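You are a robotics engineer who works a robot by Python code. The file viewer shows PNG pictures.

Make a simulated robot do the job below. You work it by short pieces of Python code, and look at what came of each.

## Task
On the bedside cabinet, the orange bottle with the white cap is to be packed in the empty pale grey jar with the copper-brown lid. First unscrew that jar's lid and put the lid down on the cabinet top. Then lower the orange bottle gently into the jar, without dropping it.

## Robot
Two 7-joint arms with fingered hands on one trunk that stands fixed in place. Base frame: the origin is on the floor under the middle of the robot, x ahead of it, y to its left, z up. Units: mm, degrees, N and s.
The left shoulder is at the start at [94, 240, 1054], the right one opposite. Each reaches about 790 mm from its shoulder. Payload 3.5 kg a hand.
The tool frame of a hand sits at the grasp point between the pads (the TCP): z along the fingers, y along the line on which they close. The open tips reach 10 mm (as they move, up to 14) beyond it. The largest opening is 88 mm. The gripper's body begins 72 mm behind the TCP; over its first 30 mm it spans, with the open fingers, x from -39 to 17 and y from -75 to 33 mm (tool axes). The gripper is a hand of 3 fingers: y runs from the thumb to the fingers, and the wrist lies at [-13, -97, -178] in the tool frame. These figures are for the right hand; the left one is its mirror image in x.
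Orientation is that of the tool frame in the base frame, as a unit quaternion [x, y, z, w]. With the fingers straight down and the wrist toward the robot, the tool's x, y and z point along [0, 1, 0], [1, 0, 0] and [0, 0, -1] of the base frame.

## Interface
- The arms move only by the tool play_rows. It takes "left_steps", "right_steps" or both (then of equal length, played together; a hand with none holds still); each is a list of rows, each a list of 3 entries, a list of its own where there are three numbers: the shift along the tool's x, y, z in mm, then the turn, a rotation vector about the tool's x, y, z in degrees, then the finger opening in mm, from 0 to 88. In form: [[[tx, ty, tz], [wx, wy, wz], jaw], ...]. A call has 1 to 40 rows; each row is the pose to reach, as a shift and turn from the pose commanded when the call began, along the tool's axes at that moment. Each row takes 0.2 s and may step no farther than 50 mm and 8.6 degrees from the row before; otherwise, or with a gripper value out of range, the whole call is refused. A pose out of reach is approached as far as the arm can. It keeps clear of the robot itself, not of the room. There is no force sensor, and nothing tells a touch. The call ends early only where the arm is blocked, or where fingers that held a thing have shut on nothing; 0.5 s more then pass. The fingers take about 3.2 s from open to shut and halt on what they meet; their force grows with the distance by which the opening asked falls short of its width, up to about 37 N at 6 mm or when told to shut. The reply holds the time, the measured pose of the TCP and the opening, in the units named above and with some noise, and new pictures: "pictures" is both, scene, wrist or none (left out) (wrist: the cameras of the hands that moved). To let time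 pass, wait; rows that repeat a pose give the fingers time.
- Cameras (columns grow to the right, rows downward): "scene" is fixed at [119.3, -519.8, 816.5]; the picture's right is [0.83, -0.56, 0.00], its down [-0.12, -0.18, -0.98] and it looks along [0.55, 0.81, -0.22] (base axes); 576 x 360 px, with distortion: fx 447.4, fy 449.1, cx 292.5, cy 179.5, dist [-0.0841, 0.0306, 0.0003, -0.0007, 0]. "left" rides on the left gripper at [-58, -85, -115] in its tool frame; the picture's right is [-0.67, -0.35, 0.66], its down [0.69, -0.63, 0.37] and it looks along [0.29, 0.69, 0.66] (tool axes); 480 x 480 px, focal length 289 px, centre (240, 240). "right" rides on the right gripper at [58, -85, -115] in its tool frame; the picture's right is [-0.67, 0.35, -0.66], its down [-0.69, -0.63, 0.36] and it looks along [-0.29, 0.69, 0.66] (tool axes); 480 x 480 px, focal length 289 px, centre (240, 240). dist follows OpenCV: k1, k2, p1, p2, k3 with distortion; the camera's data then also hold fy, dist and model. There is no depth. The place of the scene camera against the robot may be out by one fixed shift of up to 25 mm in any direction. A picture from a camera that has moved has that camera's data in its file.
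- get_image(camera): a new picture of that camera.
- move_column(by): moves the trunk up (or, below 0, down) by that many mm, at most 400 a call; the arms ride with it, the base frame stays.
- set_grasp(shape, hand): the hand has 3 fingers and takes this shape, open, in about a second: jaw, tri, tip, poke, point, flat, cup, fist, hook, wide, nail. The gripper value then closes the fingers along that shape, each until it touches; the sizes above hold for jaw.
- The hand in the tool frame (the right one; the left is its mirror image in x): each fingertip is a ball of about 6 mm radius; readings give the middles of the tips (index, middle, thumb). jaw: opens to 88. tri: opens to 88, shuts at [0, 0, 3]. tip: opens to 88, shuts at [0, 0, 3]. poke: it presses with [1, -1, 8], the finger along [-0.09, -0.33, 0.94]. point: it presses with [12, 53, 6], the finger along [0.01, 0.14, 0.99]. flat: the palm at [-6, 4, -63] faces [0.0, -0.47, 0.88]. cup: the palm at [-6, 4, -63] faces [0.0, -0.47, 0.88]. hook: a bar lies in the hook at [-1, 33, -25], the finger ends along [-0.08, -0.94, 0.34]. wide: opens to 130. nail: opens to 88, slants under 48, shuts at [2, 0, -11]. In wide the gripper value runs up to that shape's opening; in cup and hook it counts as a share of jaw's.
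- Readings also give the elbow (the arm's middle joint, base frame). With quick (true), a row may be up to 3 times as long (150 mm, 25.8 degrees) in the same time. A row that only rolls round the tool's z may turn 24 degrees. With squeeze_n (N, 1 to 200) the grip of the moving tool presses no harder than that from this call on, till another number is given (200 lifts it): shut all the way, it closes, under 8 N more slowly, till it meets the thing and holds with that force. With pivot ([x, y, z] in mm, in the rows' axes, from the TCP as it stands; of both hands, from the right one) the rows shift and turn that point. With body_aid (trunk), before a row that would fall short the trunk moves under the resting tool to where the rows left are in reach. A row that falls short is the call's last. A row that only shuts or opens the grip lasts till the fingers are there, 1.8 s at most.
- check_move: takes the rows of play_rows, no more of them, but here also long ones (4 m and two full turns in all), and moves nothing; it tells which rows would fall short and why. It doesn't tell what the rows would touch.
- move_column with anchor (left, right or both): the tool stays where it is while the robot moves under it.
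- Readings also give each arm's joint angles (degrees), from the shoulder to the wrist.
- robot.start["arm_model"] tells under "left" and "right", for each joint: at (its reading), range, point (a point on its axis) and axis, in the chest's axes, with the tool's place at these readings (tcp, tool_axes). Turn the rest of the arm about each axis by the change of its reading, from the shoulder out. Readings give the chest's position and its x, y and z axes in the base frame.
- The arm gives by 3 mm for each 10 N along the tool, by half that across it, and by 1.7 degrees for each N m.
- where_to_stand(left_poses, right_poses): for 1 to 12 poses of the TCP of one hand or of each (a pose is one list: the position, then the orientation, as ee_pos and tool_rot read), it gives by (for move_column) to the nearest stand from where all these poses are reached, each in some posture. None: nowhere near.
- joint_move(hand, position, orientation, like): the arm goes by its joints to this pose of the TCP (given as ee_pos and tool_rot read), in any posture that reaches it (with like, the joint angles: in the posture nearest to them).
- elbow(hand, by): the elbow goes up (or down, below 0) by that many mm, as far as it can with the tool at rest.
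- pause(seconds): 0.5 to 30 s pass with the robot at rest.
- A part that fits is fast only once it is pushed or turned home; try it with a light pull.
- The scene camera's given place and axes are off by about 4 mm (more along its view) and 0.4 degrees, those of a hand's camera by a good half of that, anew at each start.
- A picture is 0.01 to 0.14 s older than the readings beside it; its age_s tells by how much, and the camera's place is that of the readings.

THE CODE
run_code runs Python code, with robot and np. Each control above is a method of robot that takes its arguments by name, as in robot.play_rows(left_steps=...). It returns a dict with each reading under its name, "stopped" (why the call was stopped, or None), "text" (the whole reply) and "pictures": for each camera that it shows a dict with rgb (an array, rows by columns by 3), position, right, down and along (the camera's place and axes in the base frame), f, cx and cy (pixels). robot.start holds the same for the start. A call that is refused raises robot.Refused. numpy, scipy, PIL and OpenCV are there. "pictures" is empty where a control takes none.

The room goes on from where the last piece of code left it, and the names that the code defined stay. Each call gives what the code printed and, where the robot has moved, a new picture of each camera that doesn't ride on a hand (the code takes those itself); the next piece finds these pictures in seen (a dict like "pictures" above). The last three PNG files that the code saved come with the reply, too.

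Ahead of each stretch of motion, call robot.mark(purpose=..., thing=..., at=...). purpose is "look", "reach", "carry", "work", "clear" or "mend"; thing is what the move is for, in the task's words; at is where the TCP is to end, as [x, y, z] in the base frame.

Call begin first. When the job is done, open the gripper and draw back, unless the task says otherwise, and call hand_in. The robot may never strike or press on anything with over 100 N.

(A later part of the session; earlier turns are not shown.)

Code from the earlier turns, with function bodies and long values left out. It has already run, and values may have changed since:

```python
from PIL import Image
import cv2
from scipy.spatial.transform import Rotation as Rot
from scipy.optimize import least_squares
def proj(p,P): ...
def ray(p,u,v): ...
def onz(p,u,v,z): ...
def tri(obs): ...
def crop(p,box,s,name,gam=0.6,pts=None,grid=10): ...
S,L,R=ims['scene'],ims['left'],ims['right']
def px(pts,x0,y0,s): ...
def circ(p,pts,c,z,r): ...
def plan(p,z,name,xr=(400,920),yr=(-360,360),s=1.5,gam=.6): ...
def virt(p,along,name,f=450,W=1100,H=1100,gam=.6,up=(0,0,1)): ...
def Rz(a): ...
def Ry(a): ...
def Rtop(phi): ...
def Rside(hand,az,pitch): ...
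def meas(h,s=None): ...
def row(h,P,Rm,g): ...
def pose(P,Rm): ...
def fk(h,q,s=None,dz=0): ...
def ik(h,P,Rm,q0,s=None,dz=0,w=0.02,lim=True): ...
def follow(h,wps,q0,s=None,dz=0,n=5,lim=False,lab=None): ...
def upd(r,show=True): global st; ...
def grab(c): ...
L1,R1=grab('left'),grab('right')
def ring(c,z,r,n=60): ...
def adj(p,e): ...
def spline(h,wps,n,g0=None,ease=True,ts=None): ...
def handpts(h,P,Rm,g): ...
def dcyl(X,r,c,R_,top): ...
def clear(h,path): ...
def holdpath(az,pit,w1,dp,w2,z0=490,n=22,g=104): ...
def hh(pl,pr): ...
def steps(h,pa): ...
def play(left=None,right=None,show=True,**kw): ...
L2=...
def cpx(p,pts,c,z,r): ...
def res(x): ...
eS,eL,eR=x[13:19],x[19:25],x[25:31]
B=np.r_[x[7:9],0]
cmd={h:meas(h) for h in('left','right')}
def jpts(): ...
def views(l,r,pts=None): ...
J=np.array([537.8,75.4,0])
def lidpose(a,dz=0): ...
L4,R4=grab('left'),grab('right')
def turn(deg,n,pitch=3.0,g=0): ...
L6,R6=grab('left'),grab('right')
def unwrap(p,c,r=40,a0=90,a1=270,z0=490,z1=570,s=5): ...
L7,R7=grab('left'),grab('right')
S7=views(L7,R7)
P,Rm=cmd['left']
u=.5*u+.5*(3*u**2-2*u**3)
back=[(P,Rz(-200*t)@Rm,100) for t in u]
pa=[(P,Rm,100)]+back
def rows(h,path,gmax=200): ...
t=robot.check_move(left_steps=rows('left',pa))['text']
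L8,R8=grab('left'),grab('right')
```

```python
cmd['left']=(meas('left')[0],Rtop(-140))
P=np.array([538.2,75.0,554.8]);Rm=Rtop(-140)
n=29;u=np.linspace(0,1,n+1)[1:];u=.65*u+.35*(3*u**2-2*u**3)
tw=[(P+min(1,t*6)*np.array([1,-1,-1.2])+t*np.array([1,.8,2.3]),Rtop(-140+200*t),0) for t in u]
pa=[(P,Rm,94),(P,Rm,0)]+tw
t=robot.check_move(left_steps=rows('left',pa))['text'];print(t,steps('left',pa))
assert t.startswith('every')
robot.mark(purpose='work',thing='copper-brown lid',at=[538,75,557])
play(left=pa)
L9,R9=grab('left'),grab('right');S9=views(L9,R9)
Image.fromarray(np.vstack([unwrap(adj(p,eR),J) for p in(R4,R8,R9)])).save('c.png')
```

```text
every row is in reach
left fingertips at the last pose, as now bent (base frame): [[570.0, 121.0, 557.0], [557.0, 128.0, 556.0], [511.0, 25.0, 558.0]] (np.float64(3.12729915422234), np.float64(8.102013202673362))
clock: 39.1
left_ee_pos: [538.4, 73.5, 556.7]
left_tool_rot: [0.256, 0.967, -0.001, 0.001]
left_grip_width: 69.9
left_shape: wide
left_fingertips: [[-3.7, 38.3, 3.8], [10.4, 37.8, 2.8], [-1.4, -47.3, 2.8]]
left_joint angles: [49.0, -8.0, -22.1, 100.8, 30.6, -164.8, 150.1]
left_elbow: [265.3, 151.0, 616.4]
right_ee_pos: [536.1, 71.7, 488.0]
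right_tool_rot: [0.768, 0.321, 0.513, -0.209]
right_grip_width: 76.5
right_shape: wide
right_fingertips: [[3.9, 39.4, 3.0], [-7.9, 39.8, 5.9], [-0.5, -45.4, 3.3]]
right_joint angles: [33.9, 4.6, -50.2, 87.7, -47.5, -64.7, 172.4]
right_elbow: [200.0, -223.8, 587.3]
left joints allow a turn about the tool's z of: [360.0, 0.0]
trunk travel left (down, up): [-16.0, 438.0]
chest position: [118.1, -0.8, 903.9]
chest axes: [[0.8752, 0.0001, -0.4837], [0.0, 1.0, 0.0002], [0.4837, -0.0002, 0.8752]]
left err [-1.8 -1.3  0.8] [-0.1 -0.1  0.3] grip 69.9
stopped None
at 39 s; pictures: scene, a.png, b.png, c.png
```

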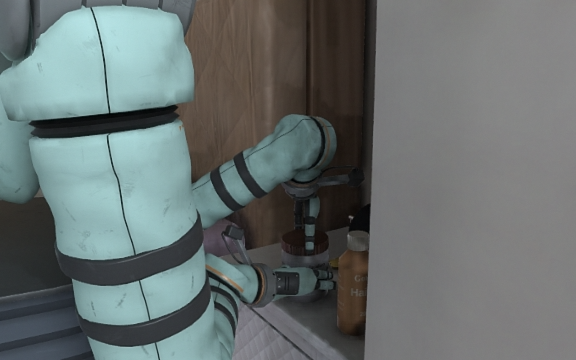

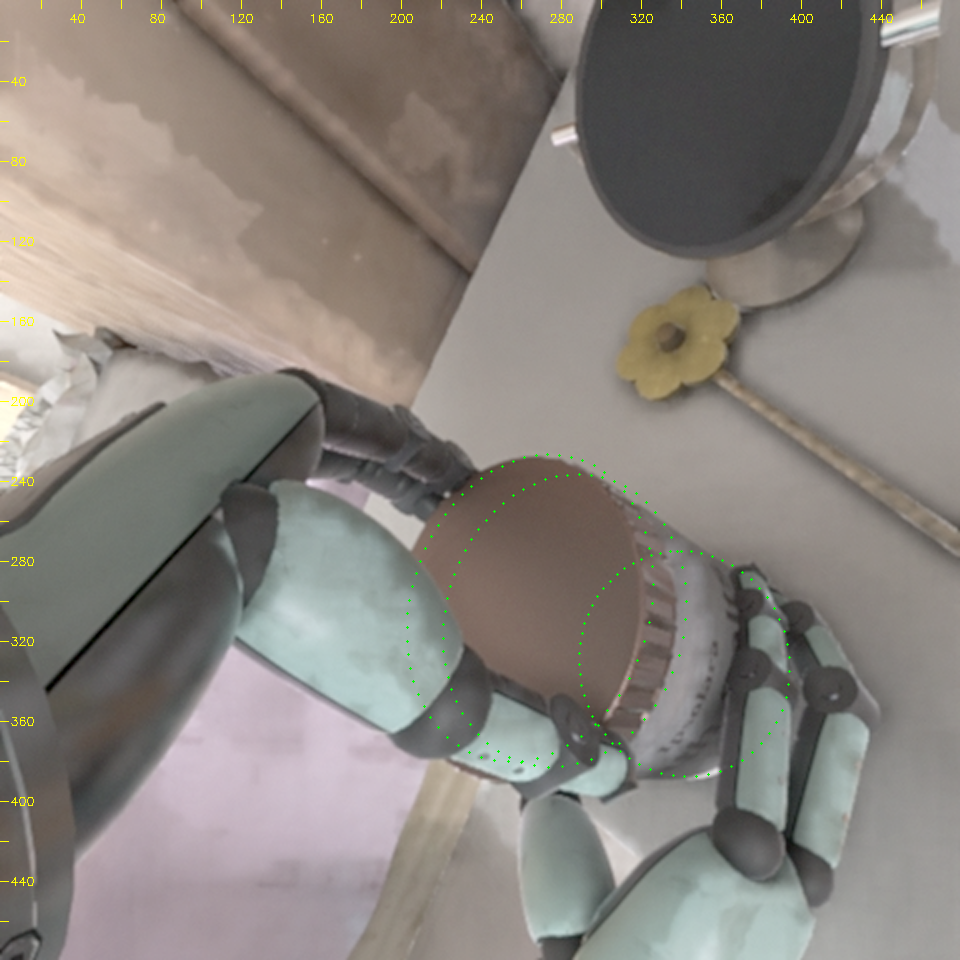

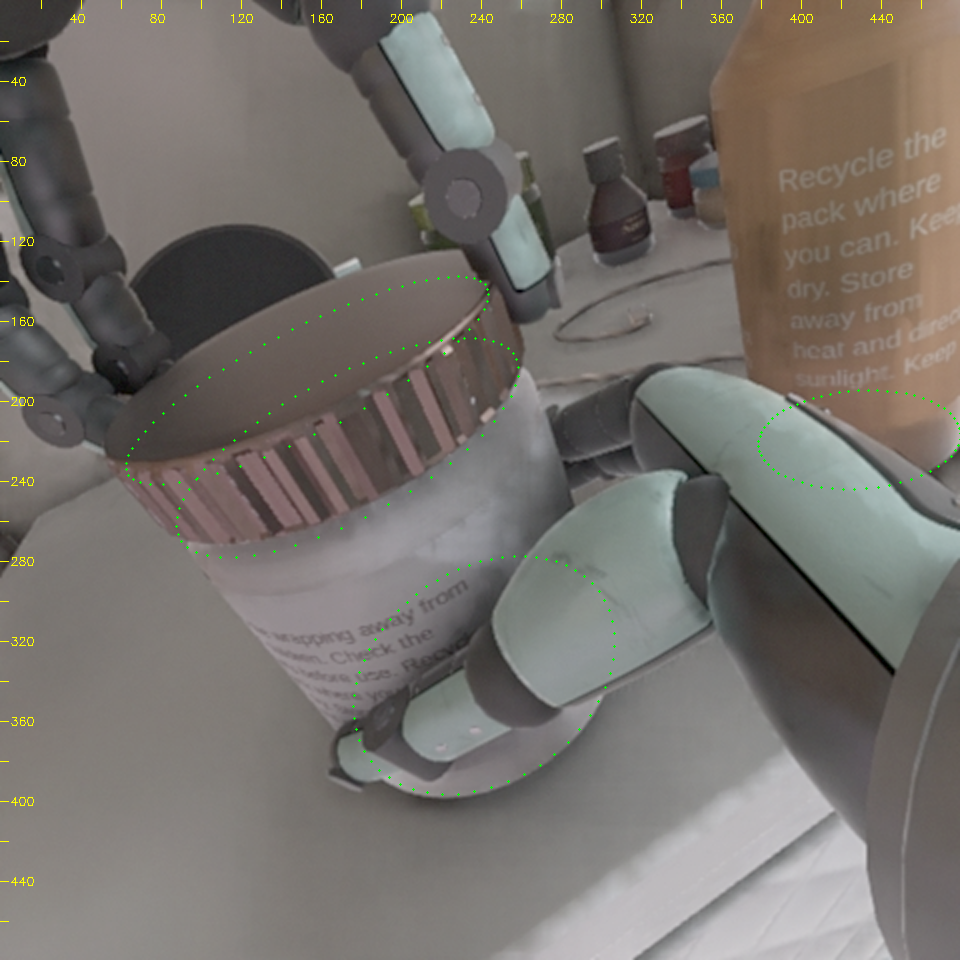

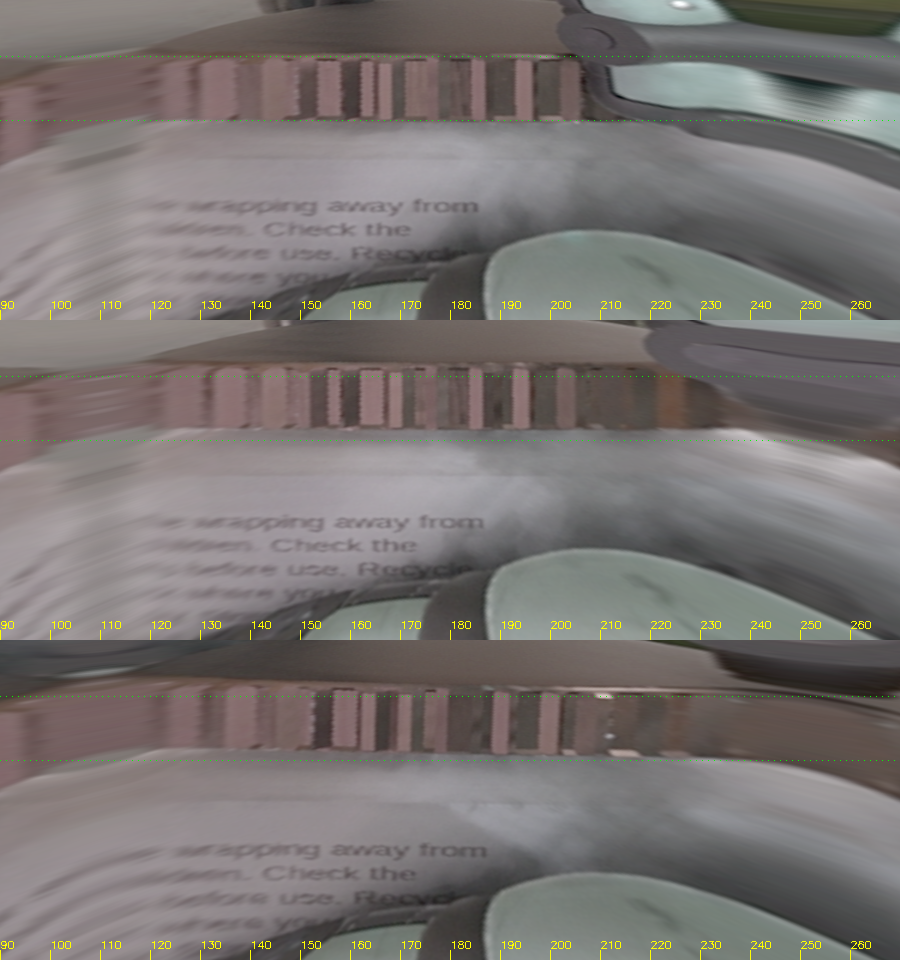

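```python
def g(p): return (255*(cv2.cvtColor(p['rgb'],cv2.COLOR_RGB2GRAY)/255.)**.55).astype(np.uint8)
a=np.dstack([g(R8),g(R9),g(R9)])[100:420,30:330];Image.fromarray(cv2.resize(a,None,fx=3.5,fy=3.5,interpolation=cv2.INTER_CUBIC)).save('a.png')
a=np.hstack([(255*(s['rgb'][200:310,265:345]/255.)**.55).astype(np.uint8) for s in(S7,S9)]);Image.fromarray(cv2.resize(a,None,fx=8,fy=8,interpolation=cv2.INTER_CUBIC)).save('b.png')
crop(R9,(40,100,320,410),4,'c.png')
```

```text
at 39 s; pictures: a.png, b.png, c.png
```

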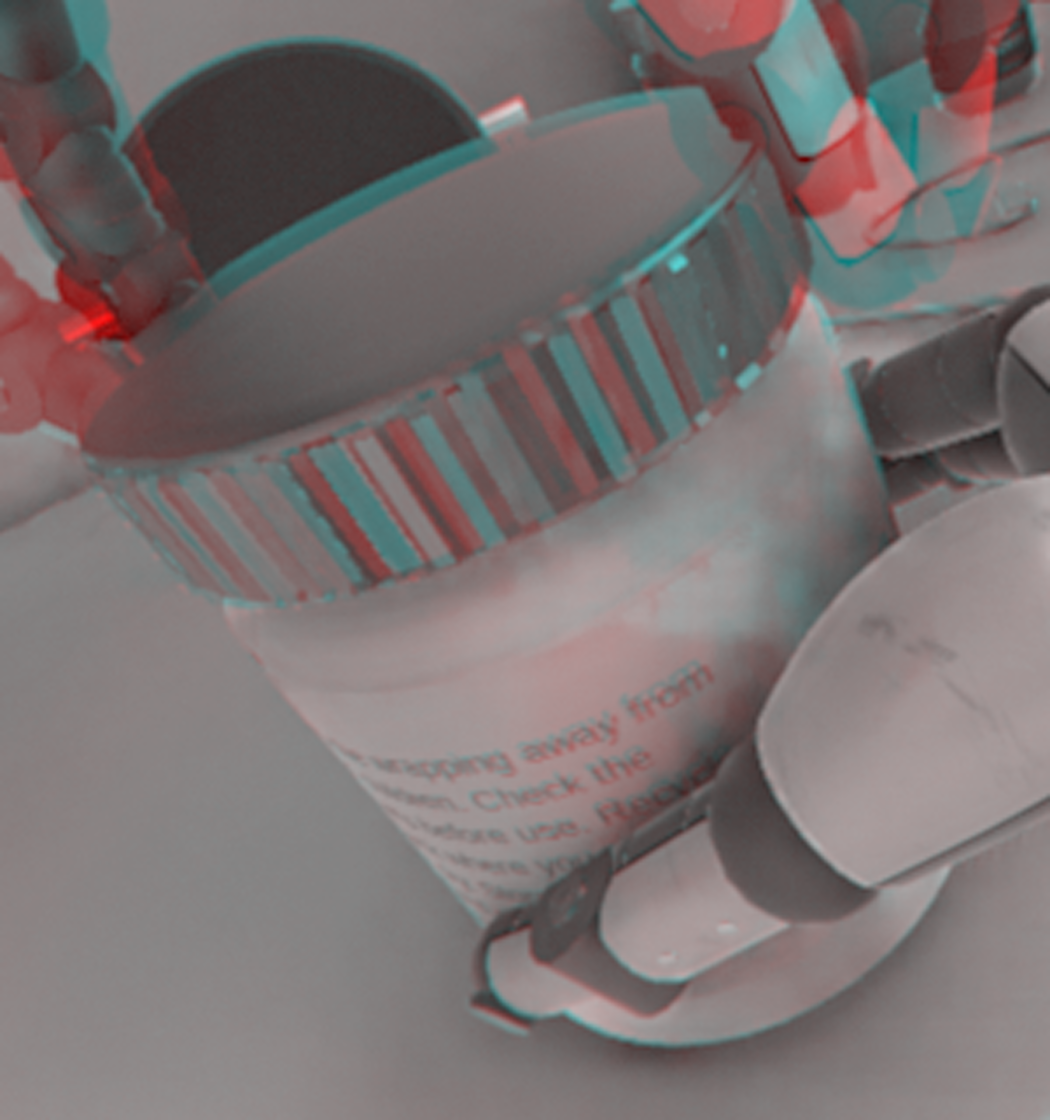

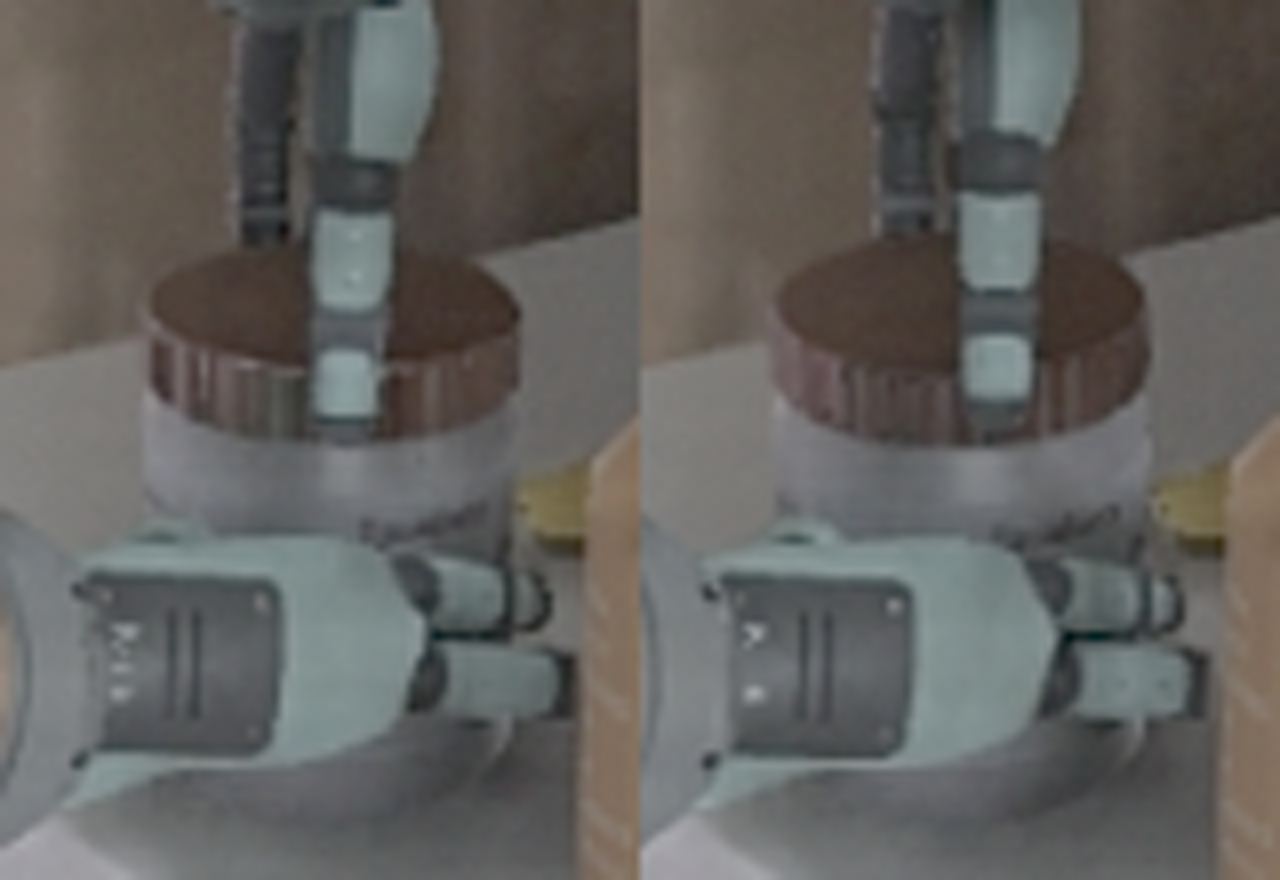

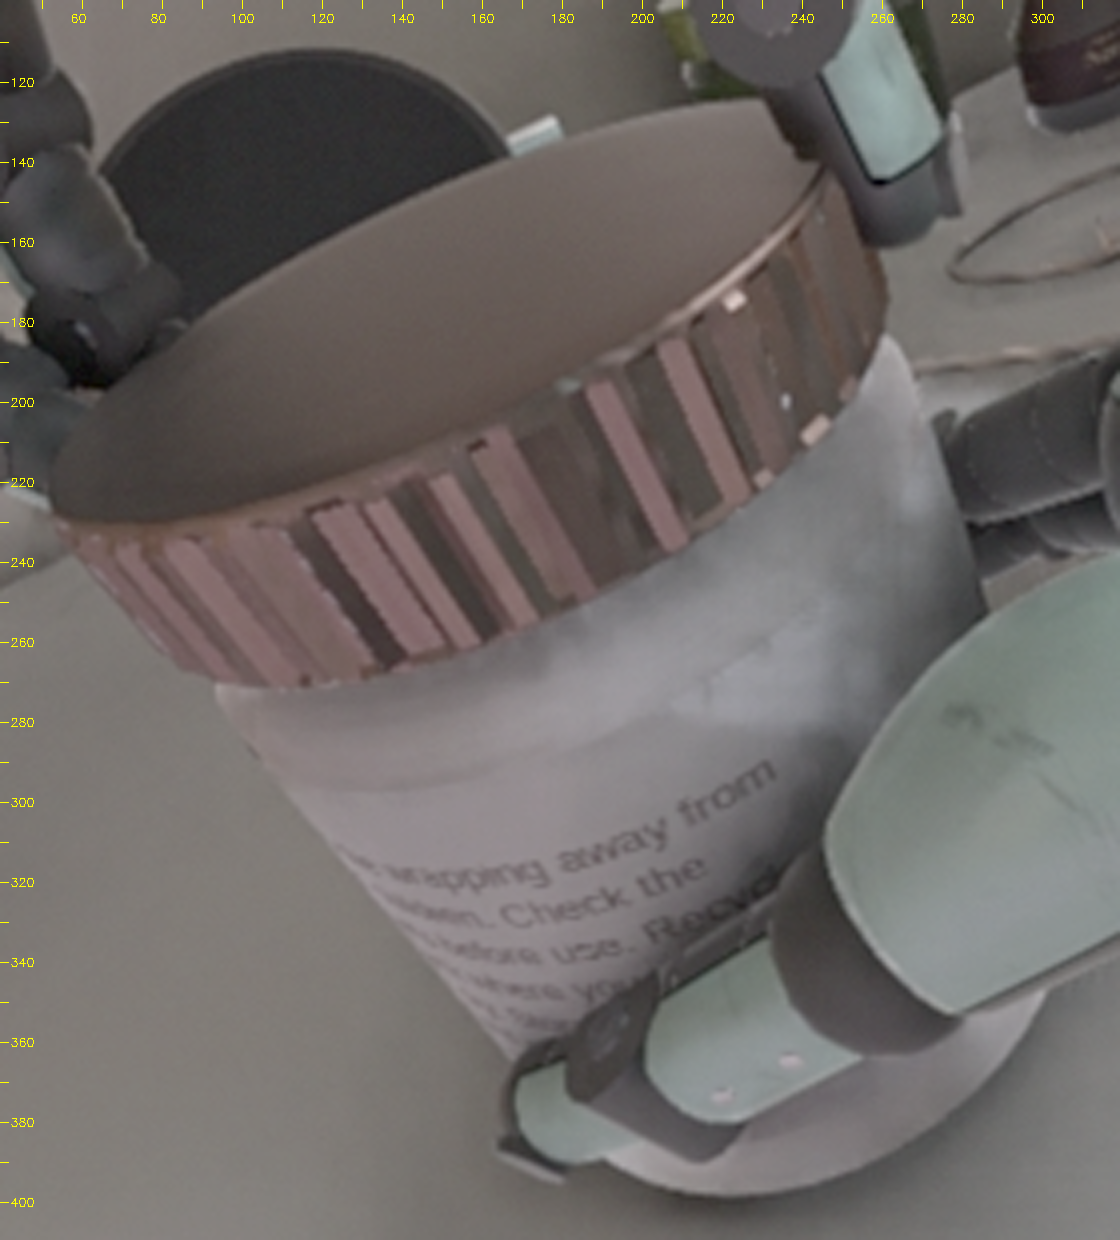

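```python
cmd['left']=(meas('left')[0],Rtop(60));P,Rm=cmd['left']
pa=[(P+np.array([.8,1.4,0])*min(1,d/4)+[0,0,d],Rm,0) for d in(1,2.5,5,8,12,17,23,28)]
t=robot.check_move(left_steps=rows('left',pa))['text'];print(t)
if not t.startswith('every'):
    pa=[(p,Rtop(60-max(0,p[2]-P[2]-10)*.8),0) for p,_,_ in pa]
    t=robot.check_move(left_steps=rows('left',pa))['text'];print(t)
assert t.startswith('every')
robot.mark(purpose='carry',thing='copper-brown lid',at=[545,215,473])
play(left=pa,squeeze_n=14)
L10,R10=grab('left'),grab('right');S10=views(L10,R10)
```

```text
every row is in reach
left fingertips at the last pose, as now bent (base frame): [[561.0, 107.0, 580.0], [549.0, 114.0, 581.0], [516.0, 35.0, 582.0]]
clock: 41.2
left_ee_pos: [537.9, 74.8, 584.1]
left_tool_rot: [0.257, 0.966, 0.0, 0.0]
left_grip_width: 69.5
left_shape: wide
left_fingertips: [[-5.4, 36.8, 3.9], [9.1, 37.2, 4.2], [1.1, -48.5, 1.6]]
left_joint angles: [49.8, -12.8, -18.3, 103.3, 24.2, -165.4, 143.0]
left_elbow: [266.0, 127.3, 622.0]
right_ee_pos: [538.2, 71.5, 488.7]
right_tool_rot: [0.769, 0.321, 0.511, -0.209]
right_grip_width: 84.3
right_shape: wide
right_fingertips: [[4.7, 41.1, 4.1], [-10.4, 42.1, 4.7], [1.0, -44.0, 3.2]]
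right_joint angles: [34.1, 4.4, -50.1, 87.6, -47.2, -64.7, 172.2]
right_elbow: [199.5, -222.8, 583.1]
left joints allow a turn about the tool's z of: [360.0, 0.0]
trunk travel left (down, up): [-16.0, 438.0]
chest position: [118.4, -0.7, 903.8]
chest axes: [[0.875, 0.0001, -0.4841], [0.0, 1.0, 0.0002], [0.4841, -0.0001, 0.875]]
left err [-1.3 -0.1 -0.6] [0.  0.  0.2] grip 69.5
stopped None
at 41 s; pictures: scene, a.png, b.png, c.png
```

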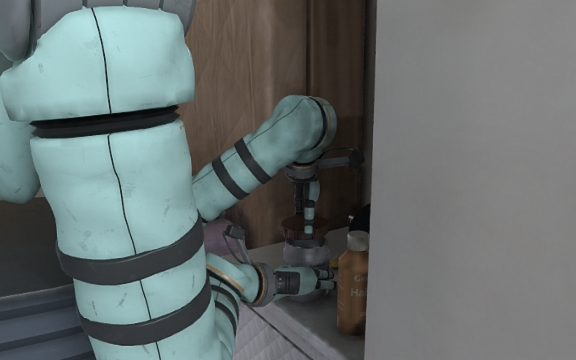

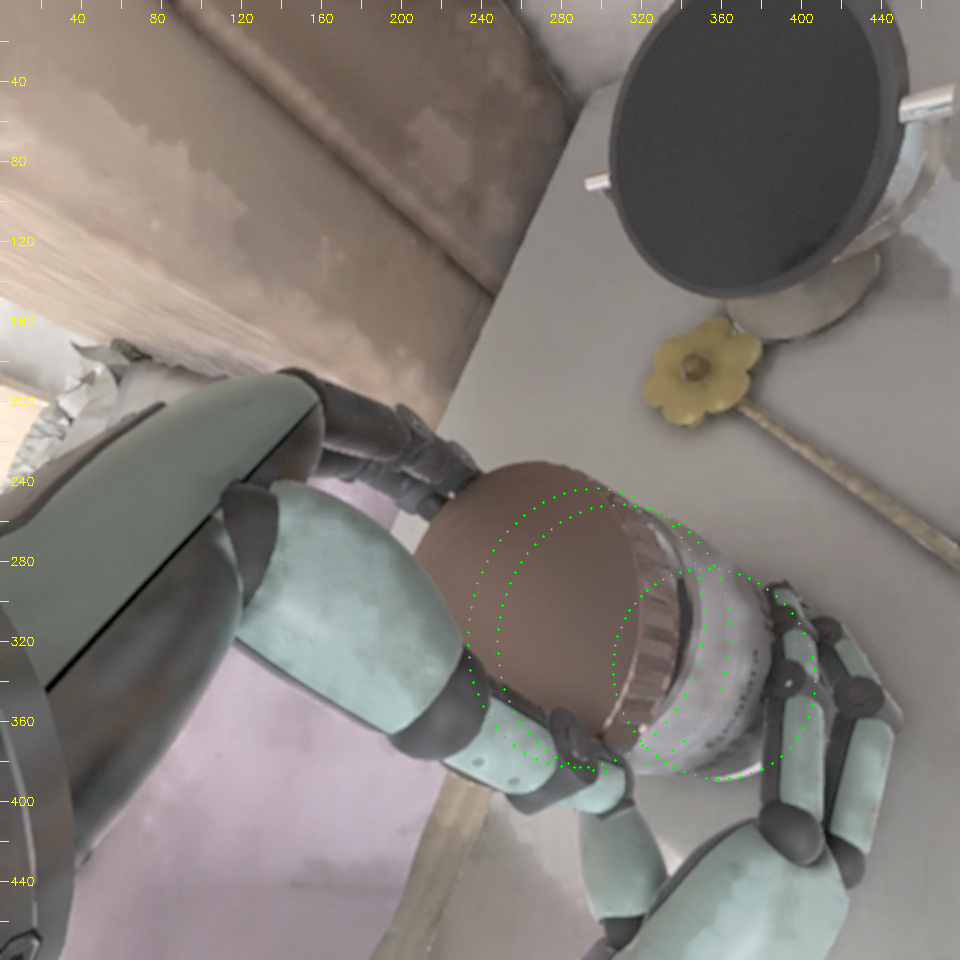

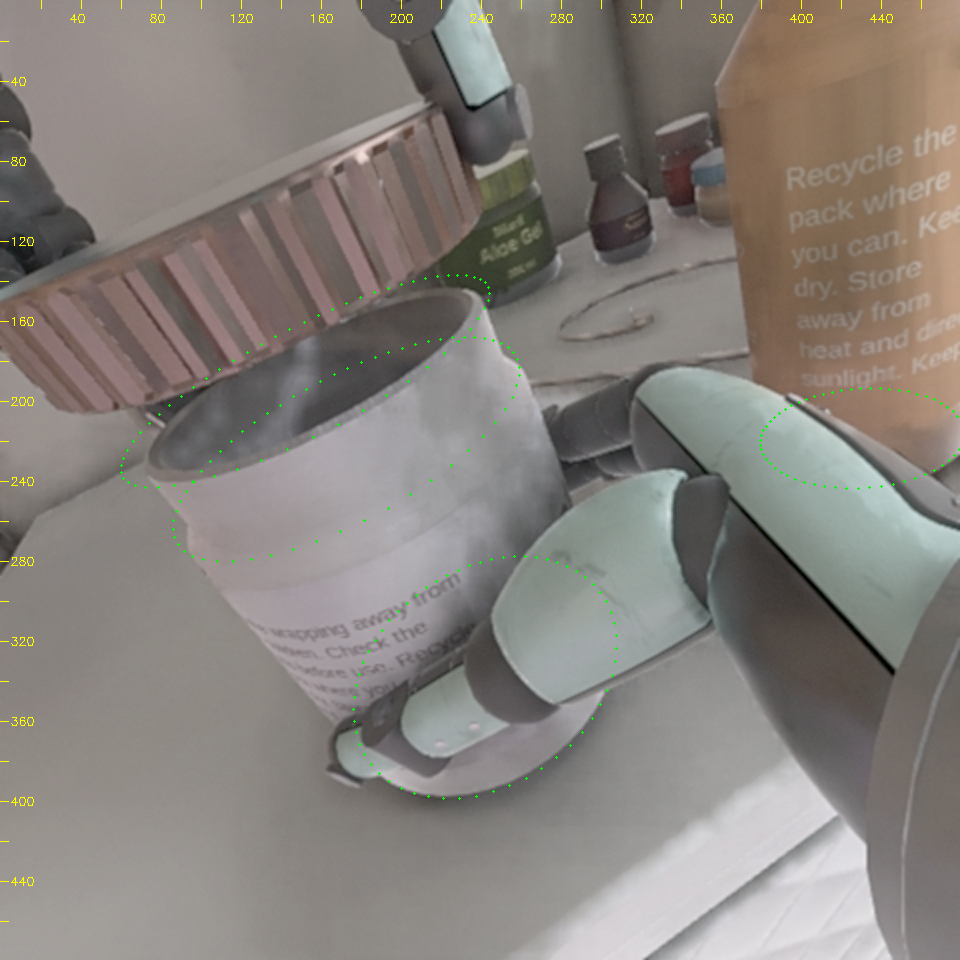

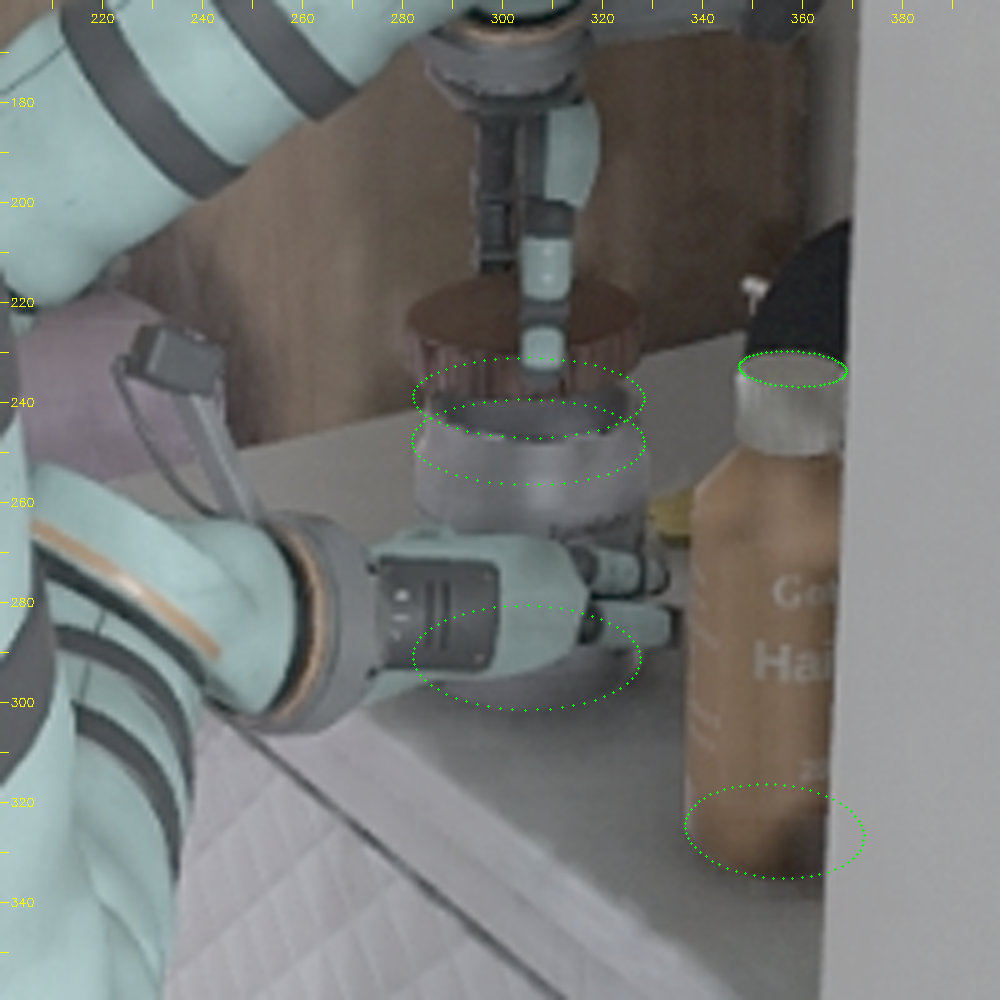

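```python
def ring3(c,tilt,dz,r,n=720):
    M=Rot.from_rotvec([tilt[0],tilt[1],0],degrees=True).as_matrix();return c+ring([0,0],dz,r,n)@M.T
def cpx3(p,pts,X):
    uv=proj(p,X);out=[];n=len(X)
    for q in pts:
        i=np.argmin(((uv-q)**2).sum(1));t=uv[(i+1)%n]-uv[i-1];t/=np.linalg.norm(t);d=q-uv[i];out.append(t[0]*d[1]-t[1]*d[0])
    return out
l,r=adj(L10,eL),adj(R10,eR)
tR=px([(100,238),(200,192),(300,146),(420,104),(130,246),(240,199),(360,146)],0,0,2)
bR=px([(50,410),(110,412),(200,383),(300,338),(400,283),(460,242),(480,215)],0,0,2)
tL=px([(420,540),(450,497),(490,470),(540,461),(590,480),(620,520),(638,590),(635,660),(615,715)],0,0,2)
bL=px([(668,570),(679,630),(672,690),(650,728)],0,0,2)
o=least_squares(lambda v:cpx3(r,tR,ring3(v[:3],v[3:],16,39.5))+cpx3(r,bR,ring3(v[:3],v[3:],0,40))+cpx3(l,tL,ring3(v[:3],v[3:],16,39.5))+cpx3(l,bL,ring3(v[:3],v[3:],0,40)),[535,70,571,3,-2]);print(o.x,np.std(o.fun))
lidc,lidt=o.x[:3],o.x[3:]
P,Rm=meas('left');lid_in=Rm.T@(lidc-P);Mt=Rot.from_rotvec([*lidt,0],degrees=True).as_matrix();print(lid_in)
Rpl=Rz(-60)@Mt.T@Rm
LP=np.array([548,215,458.0]);Ppl=LP-Rpl@lid_in;print(Ppl)
cmd['left']=(P,Rm)
pa=spline('left',[([544,150,592],Rz(-33)@Rm,0),(Ppl+[0,-4,75],Rz(4)@Rpl,0),(Ppl+[0,0,10],Rpl,0)],17,g0=0,ts=[6.,5,5])
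print(robot.check_move(left_steps=rows('left',pa))['text'],steps('left',pa),hh([(a,b,76) for a,b,_ in pa],[(*meas('right'),76)]*len(pa)))
print(np.array([p[0] for p in pa]).round(0).T)
```

```text
[533.13872981  73.45943376 572.41954899   0.9569447   -3.39400149] 1.2693276560028222
[ 3.4656626  -3.52930509 11.68045101]
[552.04946967 211.05208601 469.35409697]
every row is in reach
left fingertips at the last pose, as now bent (base frame): [[590.0, 208.0, 474.0], [590.0, 222.0, 474.0], [504.0, 212.0, 481.0]] (np.float64(20.817001484195686), np.float64(6.6259820438159105)) [47. 54. 63. 61. 63. 68. 76. 90. 82. 76. 71. 65. 59. 55. 52. 50. 48.]
[[538. 539. 540. 541. 542. 543. 544. 546. 549. 551. 552. 552. 552. 552. 552. 552. 552.]
 [ 82.  91. 102. 113. 126. 139. 153. 169. 186. 200. 207. 208. 210. 210. 211. 211. 211.]
 [586. 588. 590. 591. 592. 592. 592. 586. 574. 559. 546. 533. 521. 509. 497. 487. 479.]]
at 41 s; pictures: scene
```

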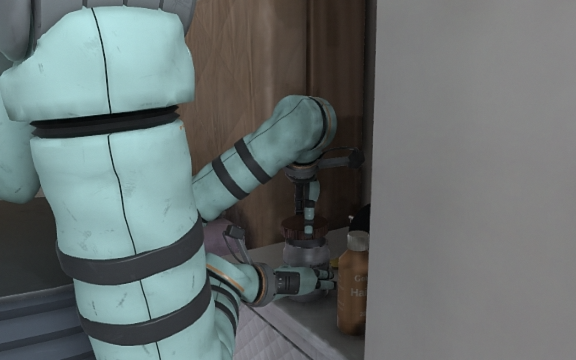

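```python
pa2=pa+[(Ppl+[0,0,d],Rpl,0) for d in(5.5,2.5,0.3,-1.3)]
robot.mark(purpose='carry',thing='copper-brown lid',at=[float(v) for v in Ppl])
play(left=pa2)
L11,R11=grab('left'),grab('right');S11=views(L11,R11,np.r_[ring(LP,457.5,40),ring(LP,473.5,39.5),ring(J,554,36),ring(J,554,34),ring(J,459.2,40.1)])
```

```text
clock: 45.7
left_ee_pos: [554.7, 212.6, 469.1]
left_tool_rot: [0.705, 0.708, 0.0, -0.028]
left_grip_width: 69.5
left_shape: wide
left_fingertips: [[-5.4, 36.8, 3.9], [9.1, 37.2, 4.2], [1.1, -48.5, 1.6]]
left_joint angles: [37.9, 43.9, -30.4, 111.8, 37.0, -86.0, 75.3]
left_elbow: [253.7, 416.9, 654.6]
right_ee_pos: [538.2, 72.0, 488.4]
right_tool_rot: [0.769, 0.321, 0.511, -0.209]
right_grip_width: 76.9
right_shape: wide
right_fingertips: [[4.7, 41.1, 4.1], [-8.9, 40.8, 5.4], [1.0, -44.0, 3.2]]
right_joint angles: [34.1, 4.4, -50.1, 87.5, -47.2, -64.6, 172.3]
right_elbow: [199.5, -222.8, 583.1]
left joints allow a turn about the tool's z of: [290.0, -100.0]
trunk travel left (down, up): [-16.0, 438.0]
chest position: [118.8, 0.1, 904.6]
chest axes: [[0.8752, -0.0004, -0.4837], [0.0, 1.0, -0.0009], [0.4837, 0.0008, 0.8752]]
left err [2.7 1.5 1. ] [-0.2 -0.3  0. ] grip 69.5
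stopped None
at 46 s; pictures: scene, a.png, b.png, c.png
```

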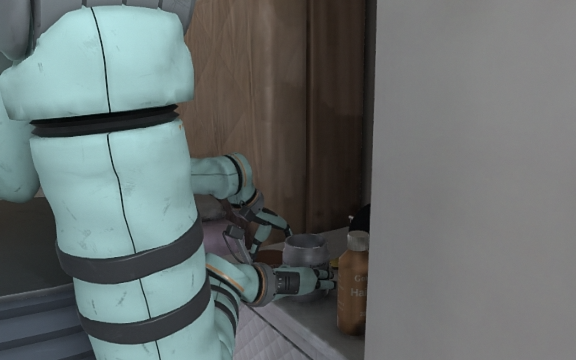

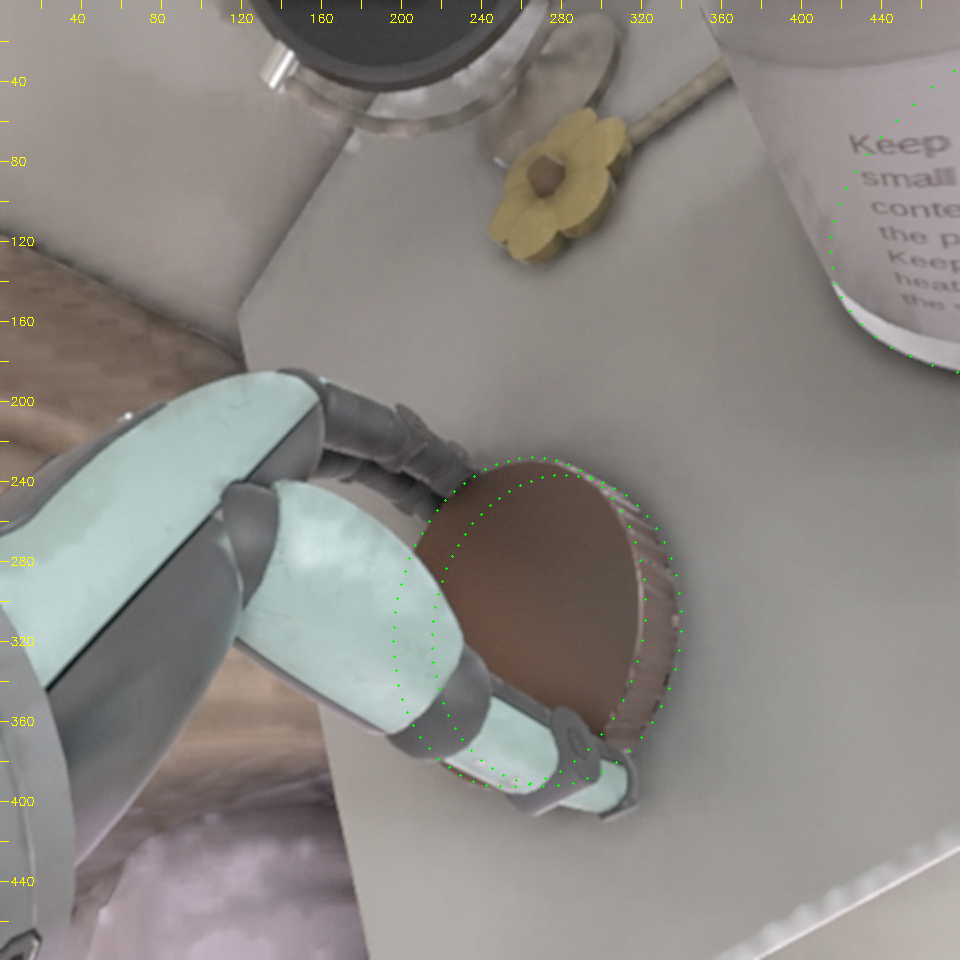

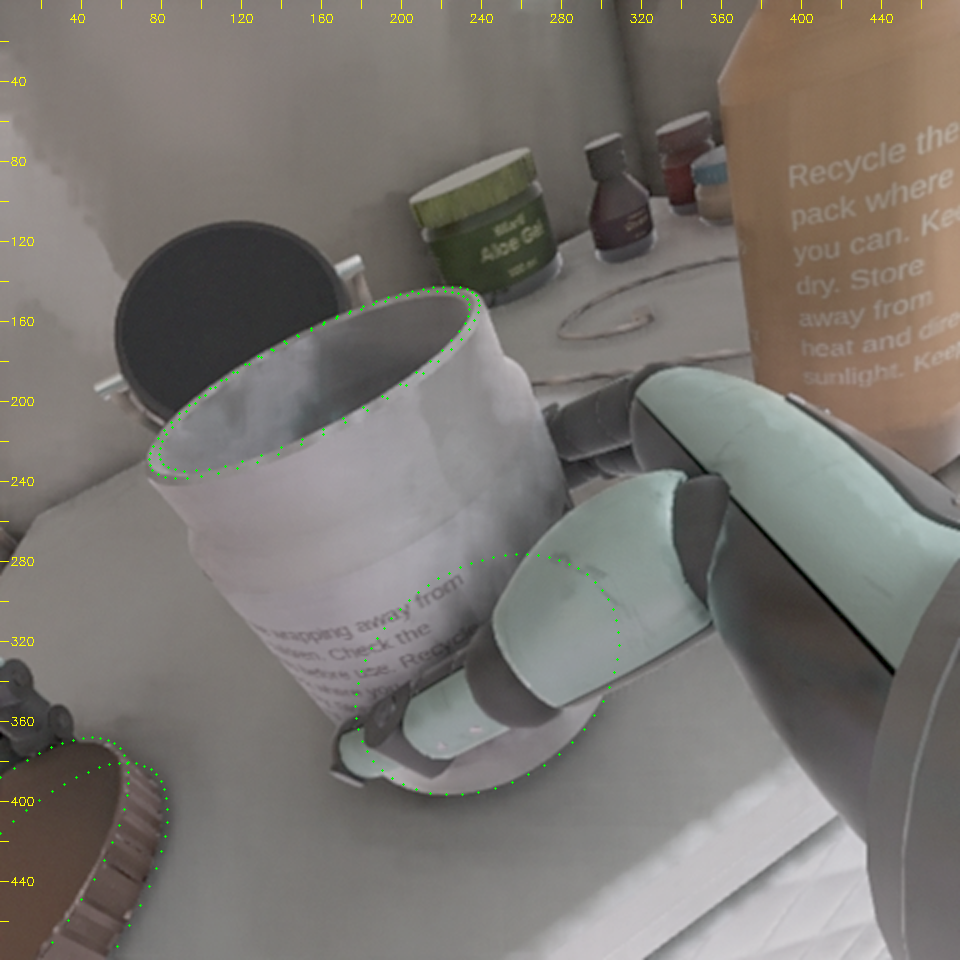

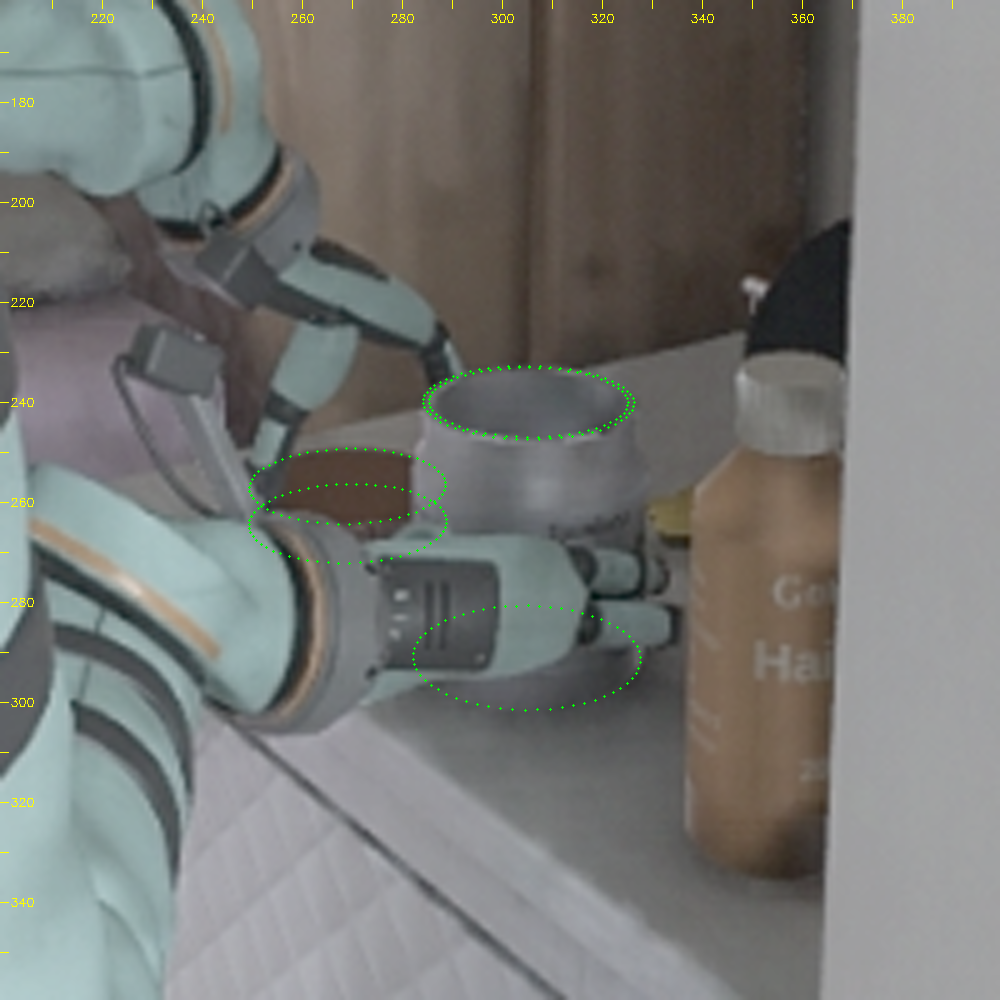

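```python
l0,l1,l11,r0,r11,l9,l2=adj(L,eL),adj(L1,eL),adj(L11,eL),adj(R,eR),adj(R11,eR),adj(L9,eL),adj(L2,eL)
print(tri([(l0,361.7,228.8),(r0,67.3,108.5),(l1,297.7,164.7),(l11,272,85.5),(l9,335,167.5)]))
for z in (450,454,458,462):
    print(z,'left edge',[onz(p,u,v,z)[:2].round(1) for p,u,v in((l11,184.5,479),(l11,161,365),(l0,352,402),(l0,300,318.5),(l9,207,200),(l9,233,136),(adj(S,eS),245,249.5))])
    print(z,'BL',[onz(p,u,v,z)[:2].round(1) for p,u,v in((l11,119,159),(l0,246,229),(l1,174,180),(r0,74,2),(r11,16,259))])
crop(L11,(190,210,380,420),5,'a.png');crop(R11,(0,320,160,480),6,'b.png')
```

```text
(array([664.59130239, 125.93705808, 468.86180639]), [array([0. , 0.1]), array([-0.1,  0.4]), array([-0.5, -0.7]), array([-0.5,  0.5]), array([-0. ,  0.6])])
450 left edge [array([507.7, 318.4]), array([577.5, 318.4]), array([469.6, 311.4]), array([621. , 313.5]), array([618.5, 322.9]), array([723.9, 333.6]), array([553.2, 329.2])]
450 BL [array([902.9, 317.7]), array([892.4, 313.5]), array([897.6, 309.1]), array([903.1, 318.1]), array([919.4, 328.5])]
454 left edge [array([506.7, 313.4]), array([574.4, 313.4]), array([468.9, 309.9]), array([619. , 312.1]), array([617.2, 316.6]), array([720.7, 327.2]), array([548.5, 320.1])]
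454 BL [array([890.1, 312.7]), array([888.2, 312. ]), array([891. , 306.9]), array([897.6, 314.6]), array([904.6, 321. ])]
458 left edge [array([505.7, 308.4]), array([571.3, 308.4]), array([468.1, 308.5]), array([617. , 310.6]), array([615.9, 310.3]), array([717.5, 320.7]), array([543.8, 311. ])]
458 BL [array([877.3, 307.7]), array([883.9, 310.5]), array([884.5, 304.6]), array([892.1, 311. ]), array([889.8, 313.5])]
462 left edge [array([504.7, 303.3]), array([568.2, 303.4]), array([467.4, 307. ]), array([615. , 309.1]), array([614.6, 304. ]), array([714.3, 314.2]), array([539.1, 301.9])]
462 BL [array([864.5, 302.7]), array([879.6, 309. ]), array([877.9, 302.4]), array([886.7, 307.5]), array([875. , 306.1])]
at 46 s; pictures: a.png, b.png
```

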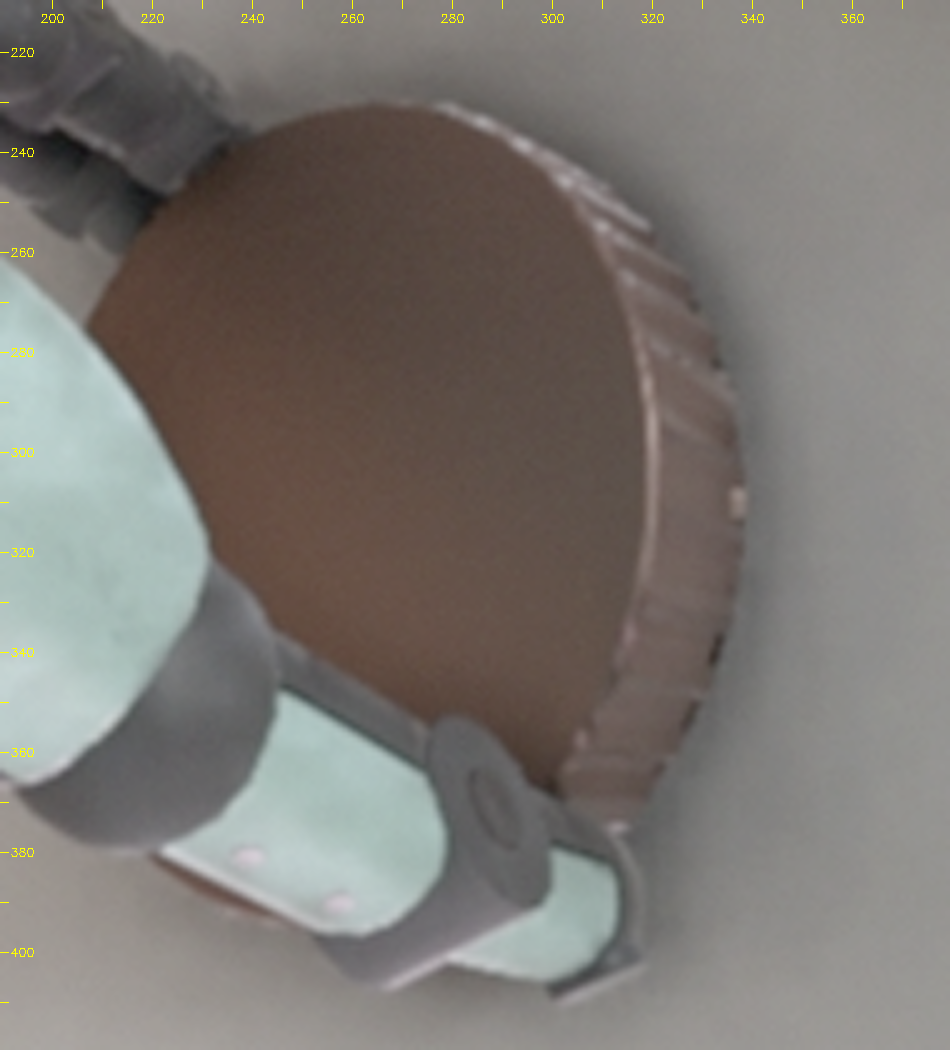

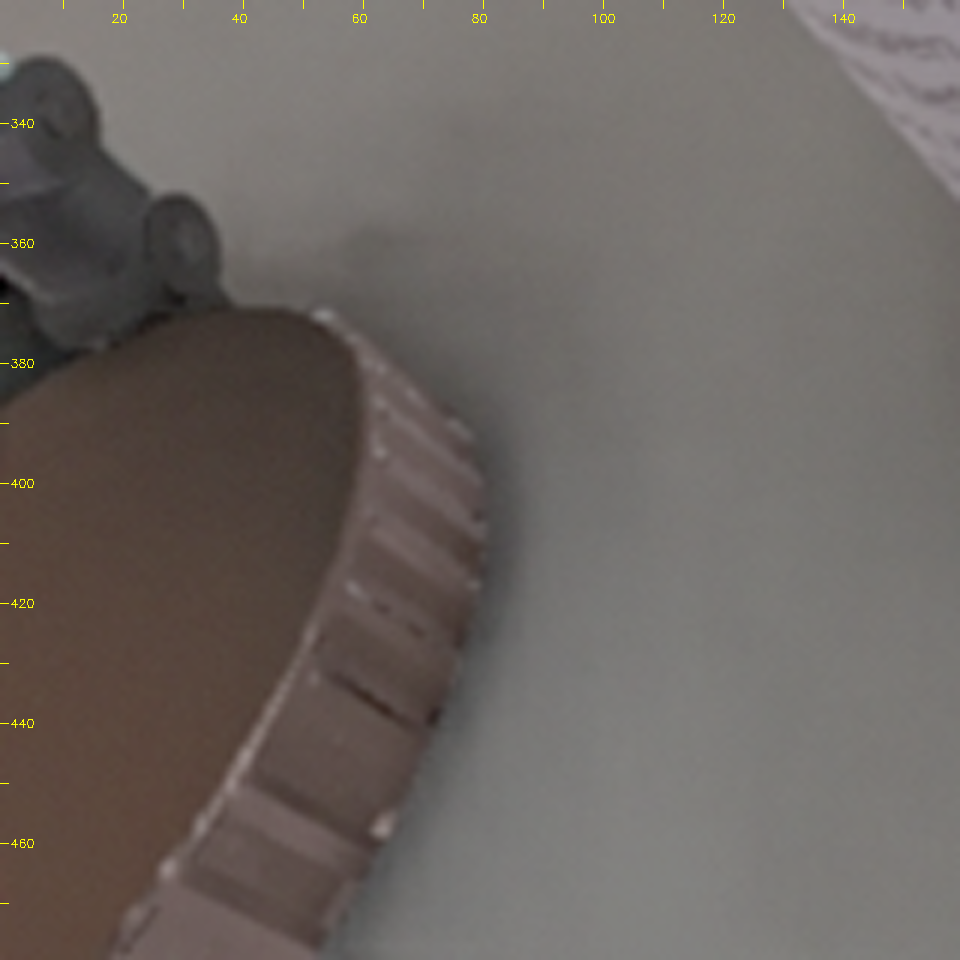

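```python
cmd['left']=meas('left');P,Rm=cmd['left']
def bottlepaths(phi):
    Rb=Rtop(phi);Pb=B+[0,0,598]-Rb[:,0]*1.2+Rb[:,1]*1.0
    go=spline('left',[(P+[0,-2,55],Rz(-4)@Rm,96),([545,140,618],Rtop(phi*.45),85),(Pb+[0,22,46],Rtop(phi*.96),66),(Pb+[0,0,20],Rb,60),(Pb,Rb,56)],26,g0=96,ts=[4.,5,7,3.5,3])
    return Rb,Pb,go
for phi in(-40,-55,-70):
    Rb,Pb,go=bottlepaths(phi)
    rest=[(Pb+[0,0,60],Rb,30),(Pb+[0,0,120],Rb,30),(J+[0,0,718],Rb,30),(J+[0,0,600],Rb,30),(J+[0,0,670],Rb,30)]
    print(phi,robot.check_move(left_steps=rows('left',go+rest))['text'].split('\n')[0],steps('left',go),clear('left',go).min(0),hh(go+rest,[(*meas('right'),76)]*40).min())
print(np.array([p[0] for p in go]).round(0).T,clear('left',go).T.round(0))
```

```text
-40 every row is in reach (np.float64(34.88778836283971), np.float64(3.8950386084275936)) [44.55515424 -2.97715114  5.28238286] 50.0
-55 every row is in reach (np.float64(34.88227844108874), np.float64(5.337993977986082)) [44.44088303 -2.97715114  5.28483686] 50.0
-70 every row is in reach (np.float64(34.8549209532287), np.float64(7.047721348450431)) [44.43500008 -2.97715114  5.2849542 ] 50.0
[[555. 555. 555. 555. 555. 555. 554. 552. 550. 547. 545. 543. 540. 537. 535. 533. 532. 532. 532. 532. 532. 532. 532. 532. 532. 532.]
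 [213. 212. 212. 212. 211. 210. 205. 194. 177. 158. 138. 114.  82.  48.  14. -14. -35. -45. -54. -60. -63. -63. -63. -63. -63. -63.]
 [475. 482. 491. 501. 513. 526. 544. 565. 588. 607. 619. 625. 631. 636. 640. 642. 644. 643. 637. 628. 620. 614. 609. 605. 601. 598.]] [[ 44.  49.  54.  62.  72.  83.  84.  74.  59.  53.  55.  59.  65.  70.  74.  78.  85.  89.  89.  86.  82.  79.  76.  74.  72.  71.]
 [171. 171. 171. 173. 175. 178. 183. 190. 187. 165. 143. 116.  82.  49.  27.  25.  27.  26.  20.  13.   6.   2.   1.  -1.  -2.  -3.]
 [  5.  12.  21.  31.  43.  57.  74.  97. 120. 140. 151. 158. 164. 169. 173. 175. 177. 176. 169. 161. 153. 147. 142. 138. 134. 131.]]
at 46 s; pictures: scene
```

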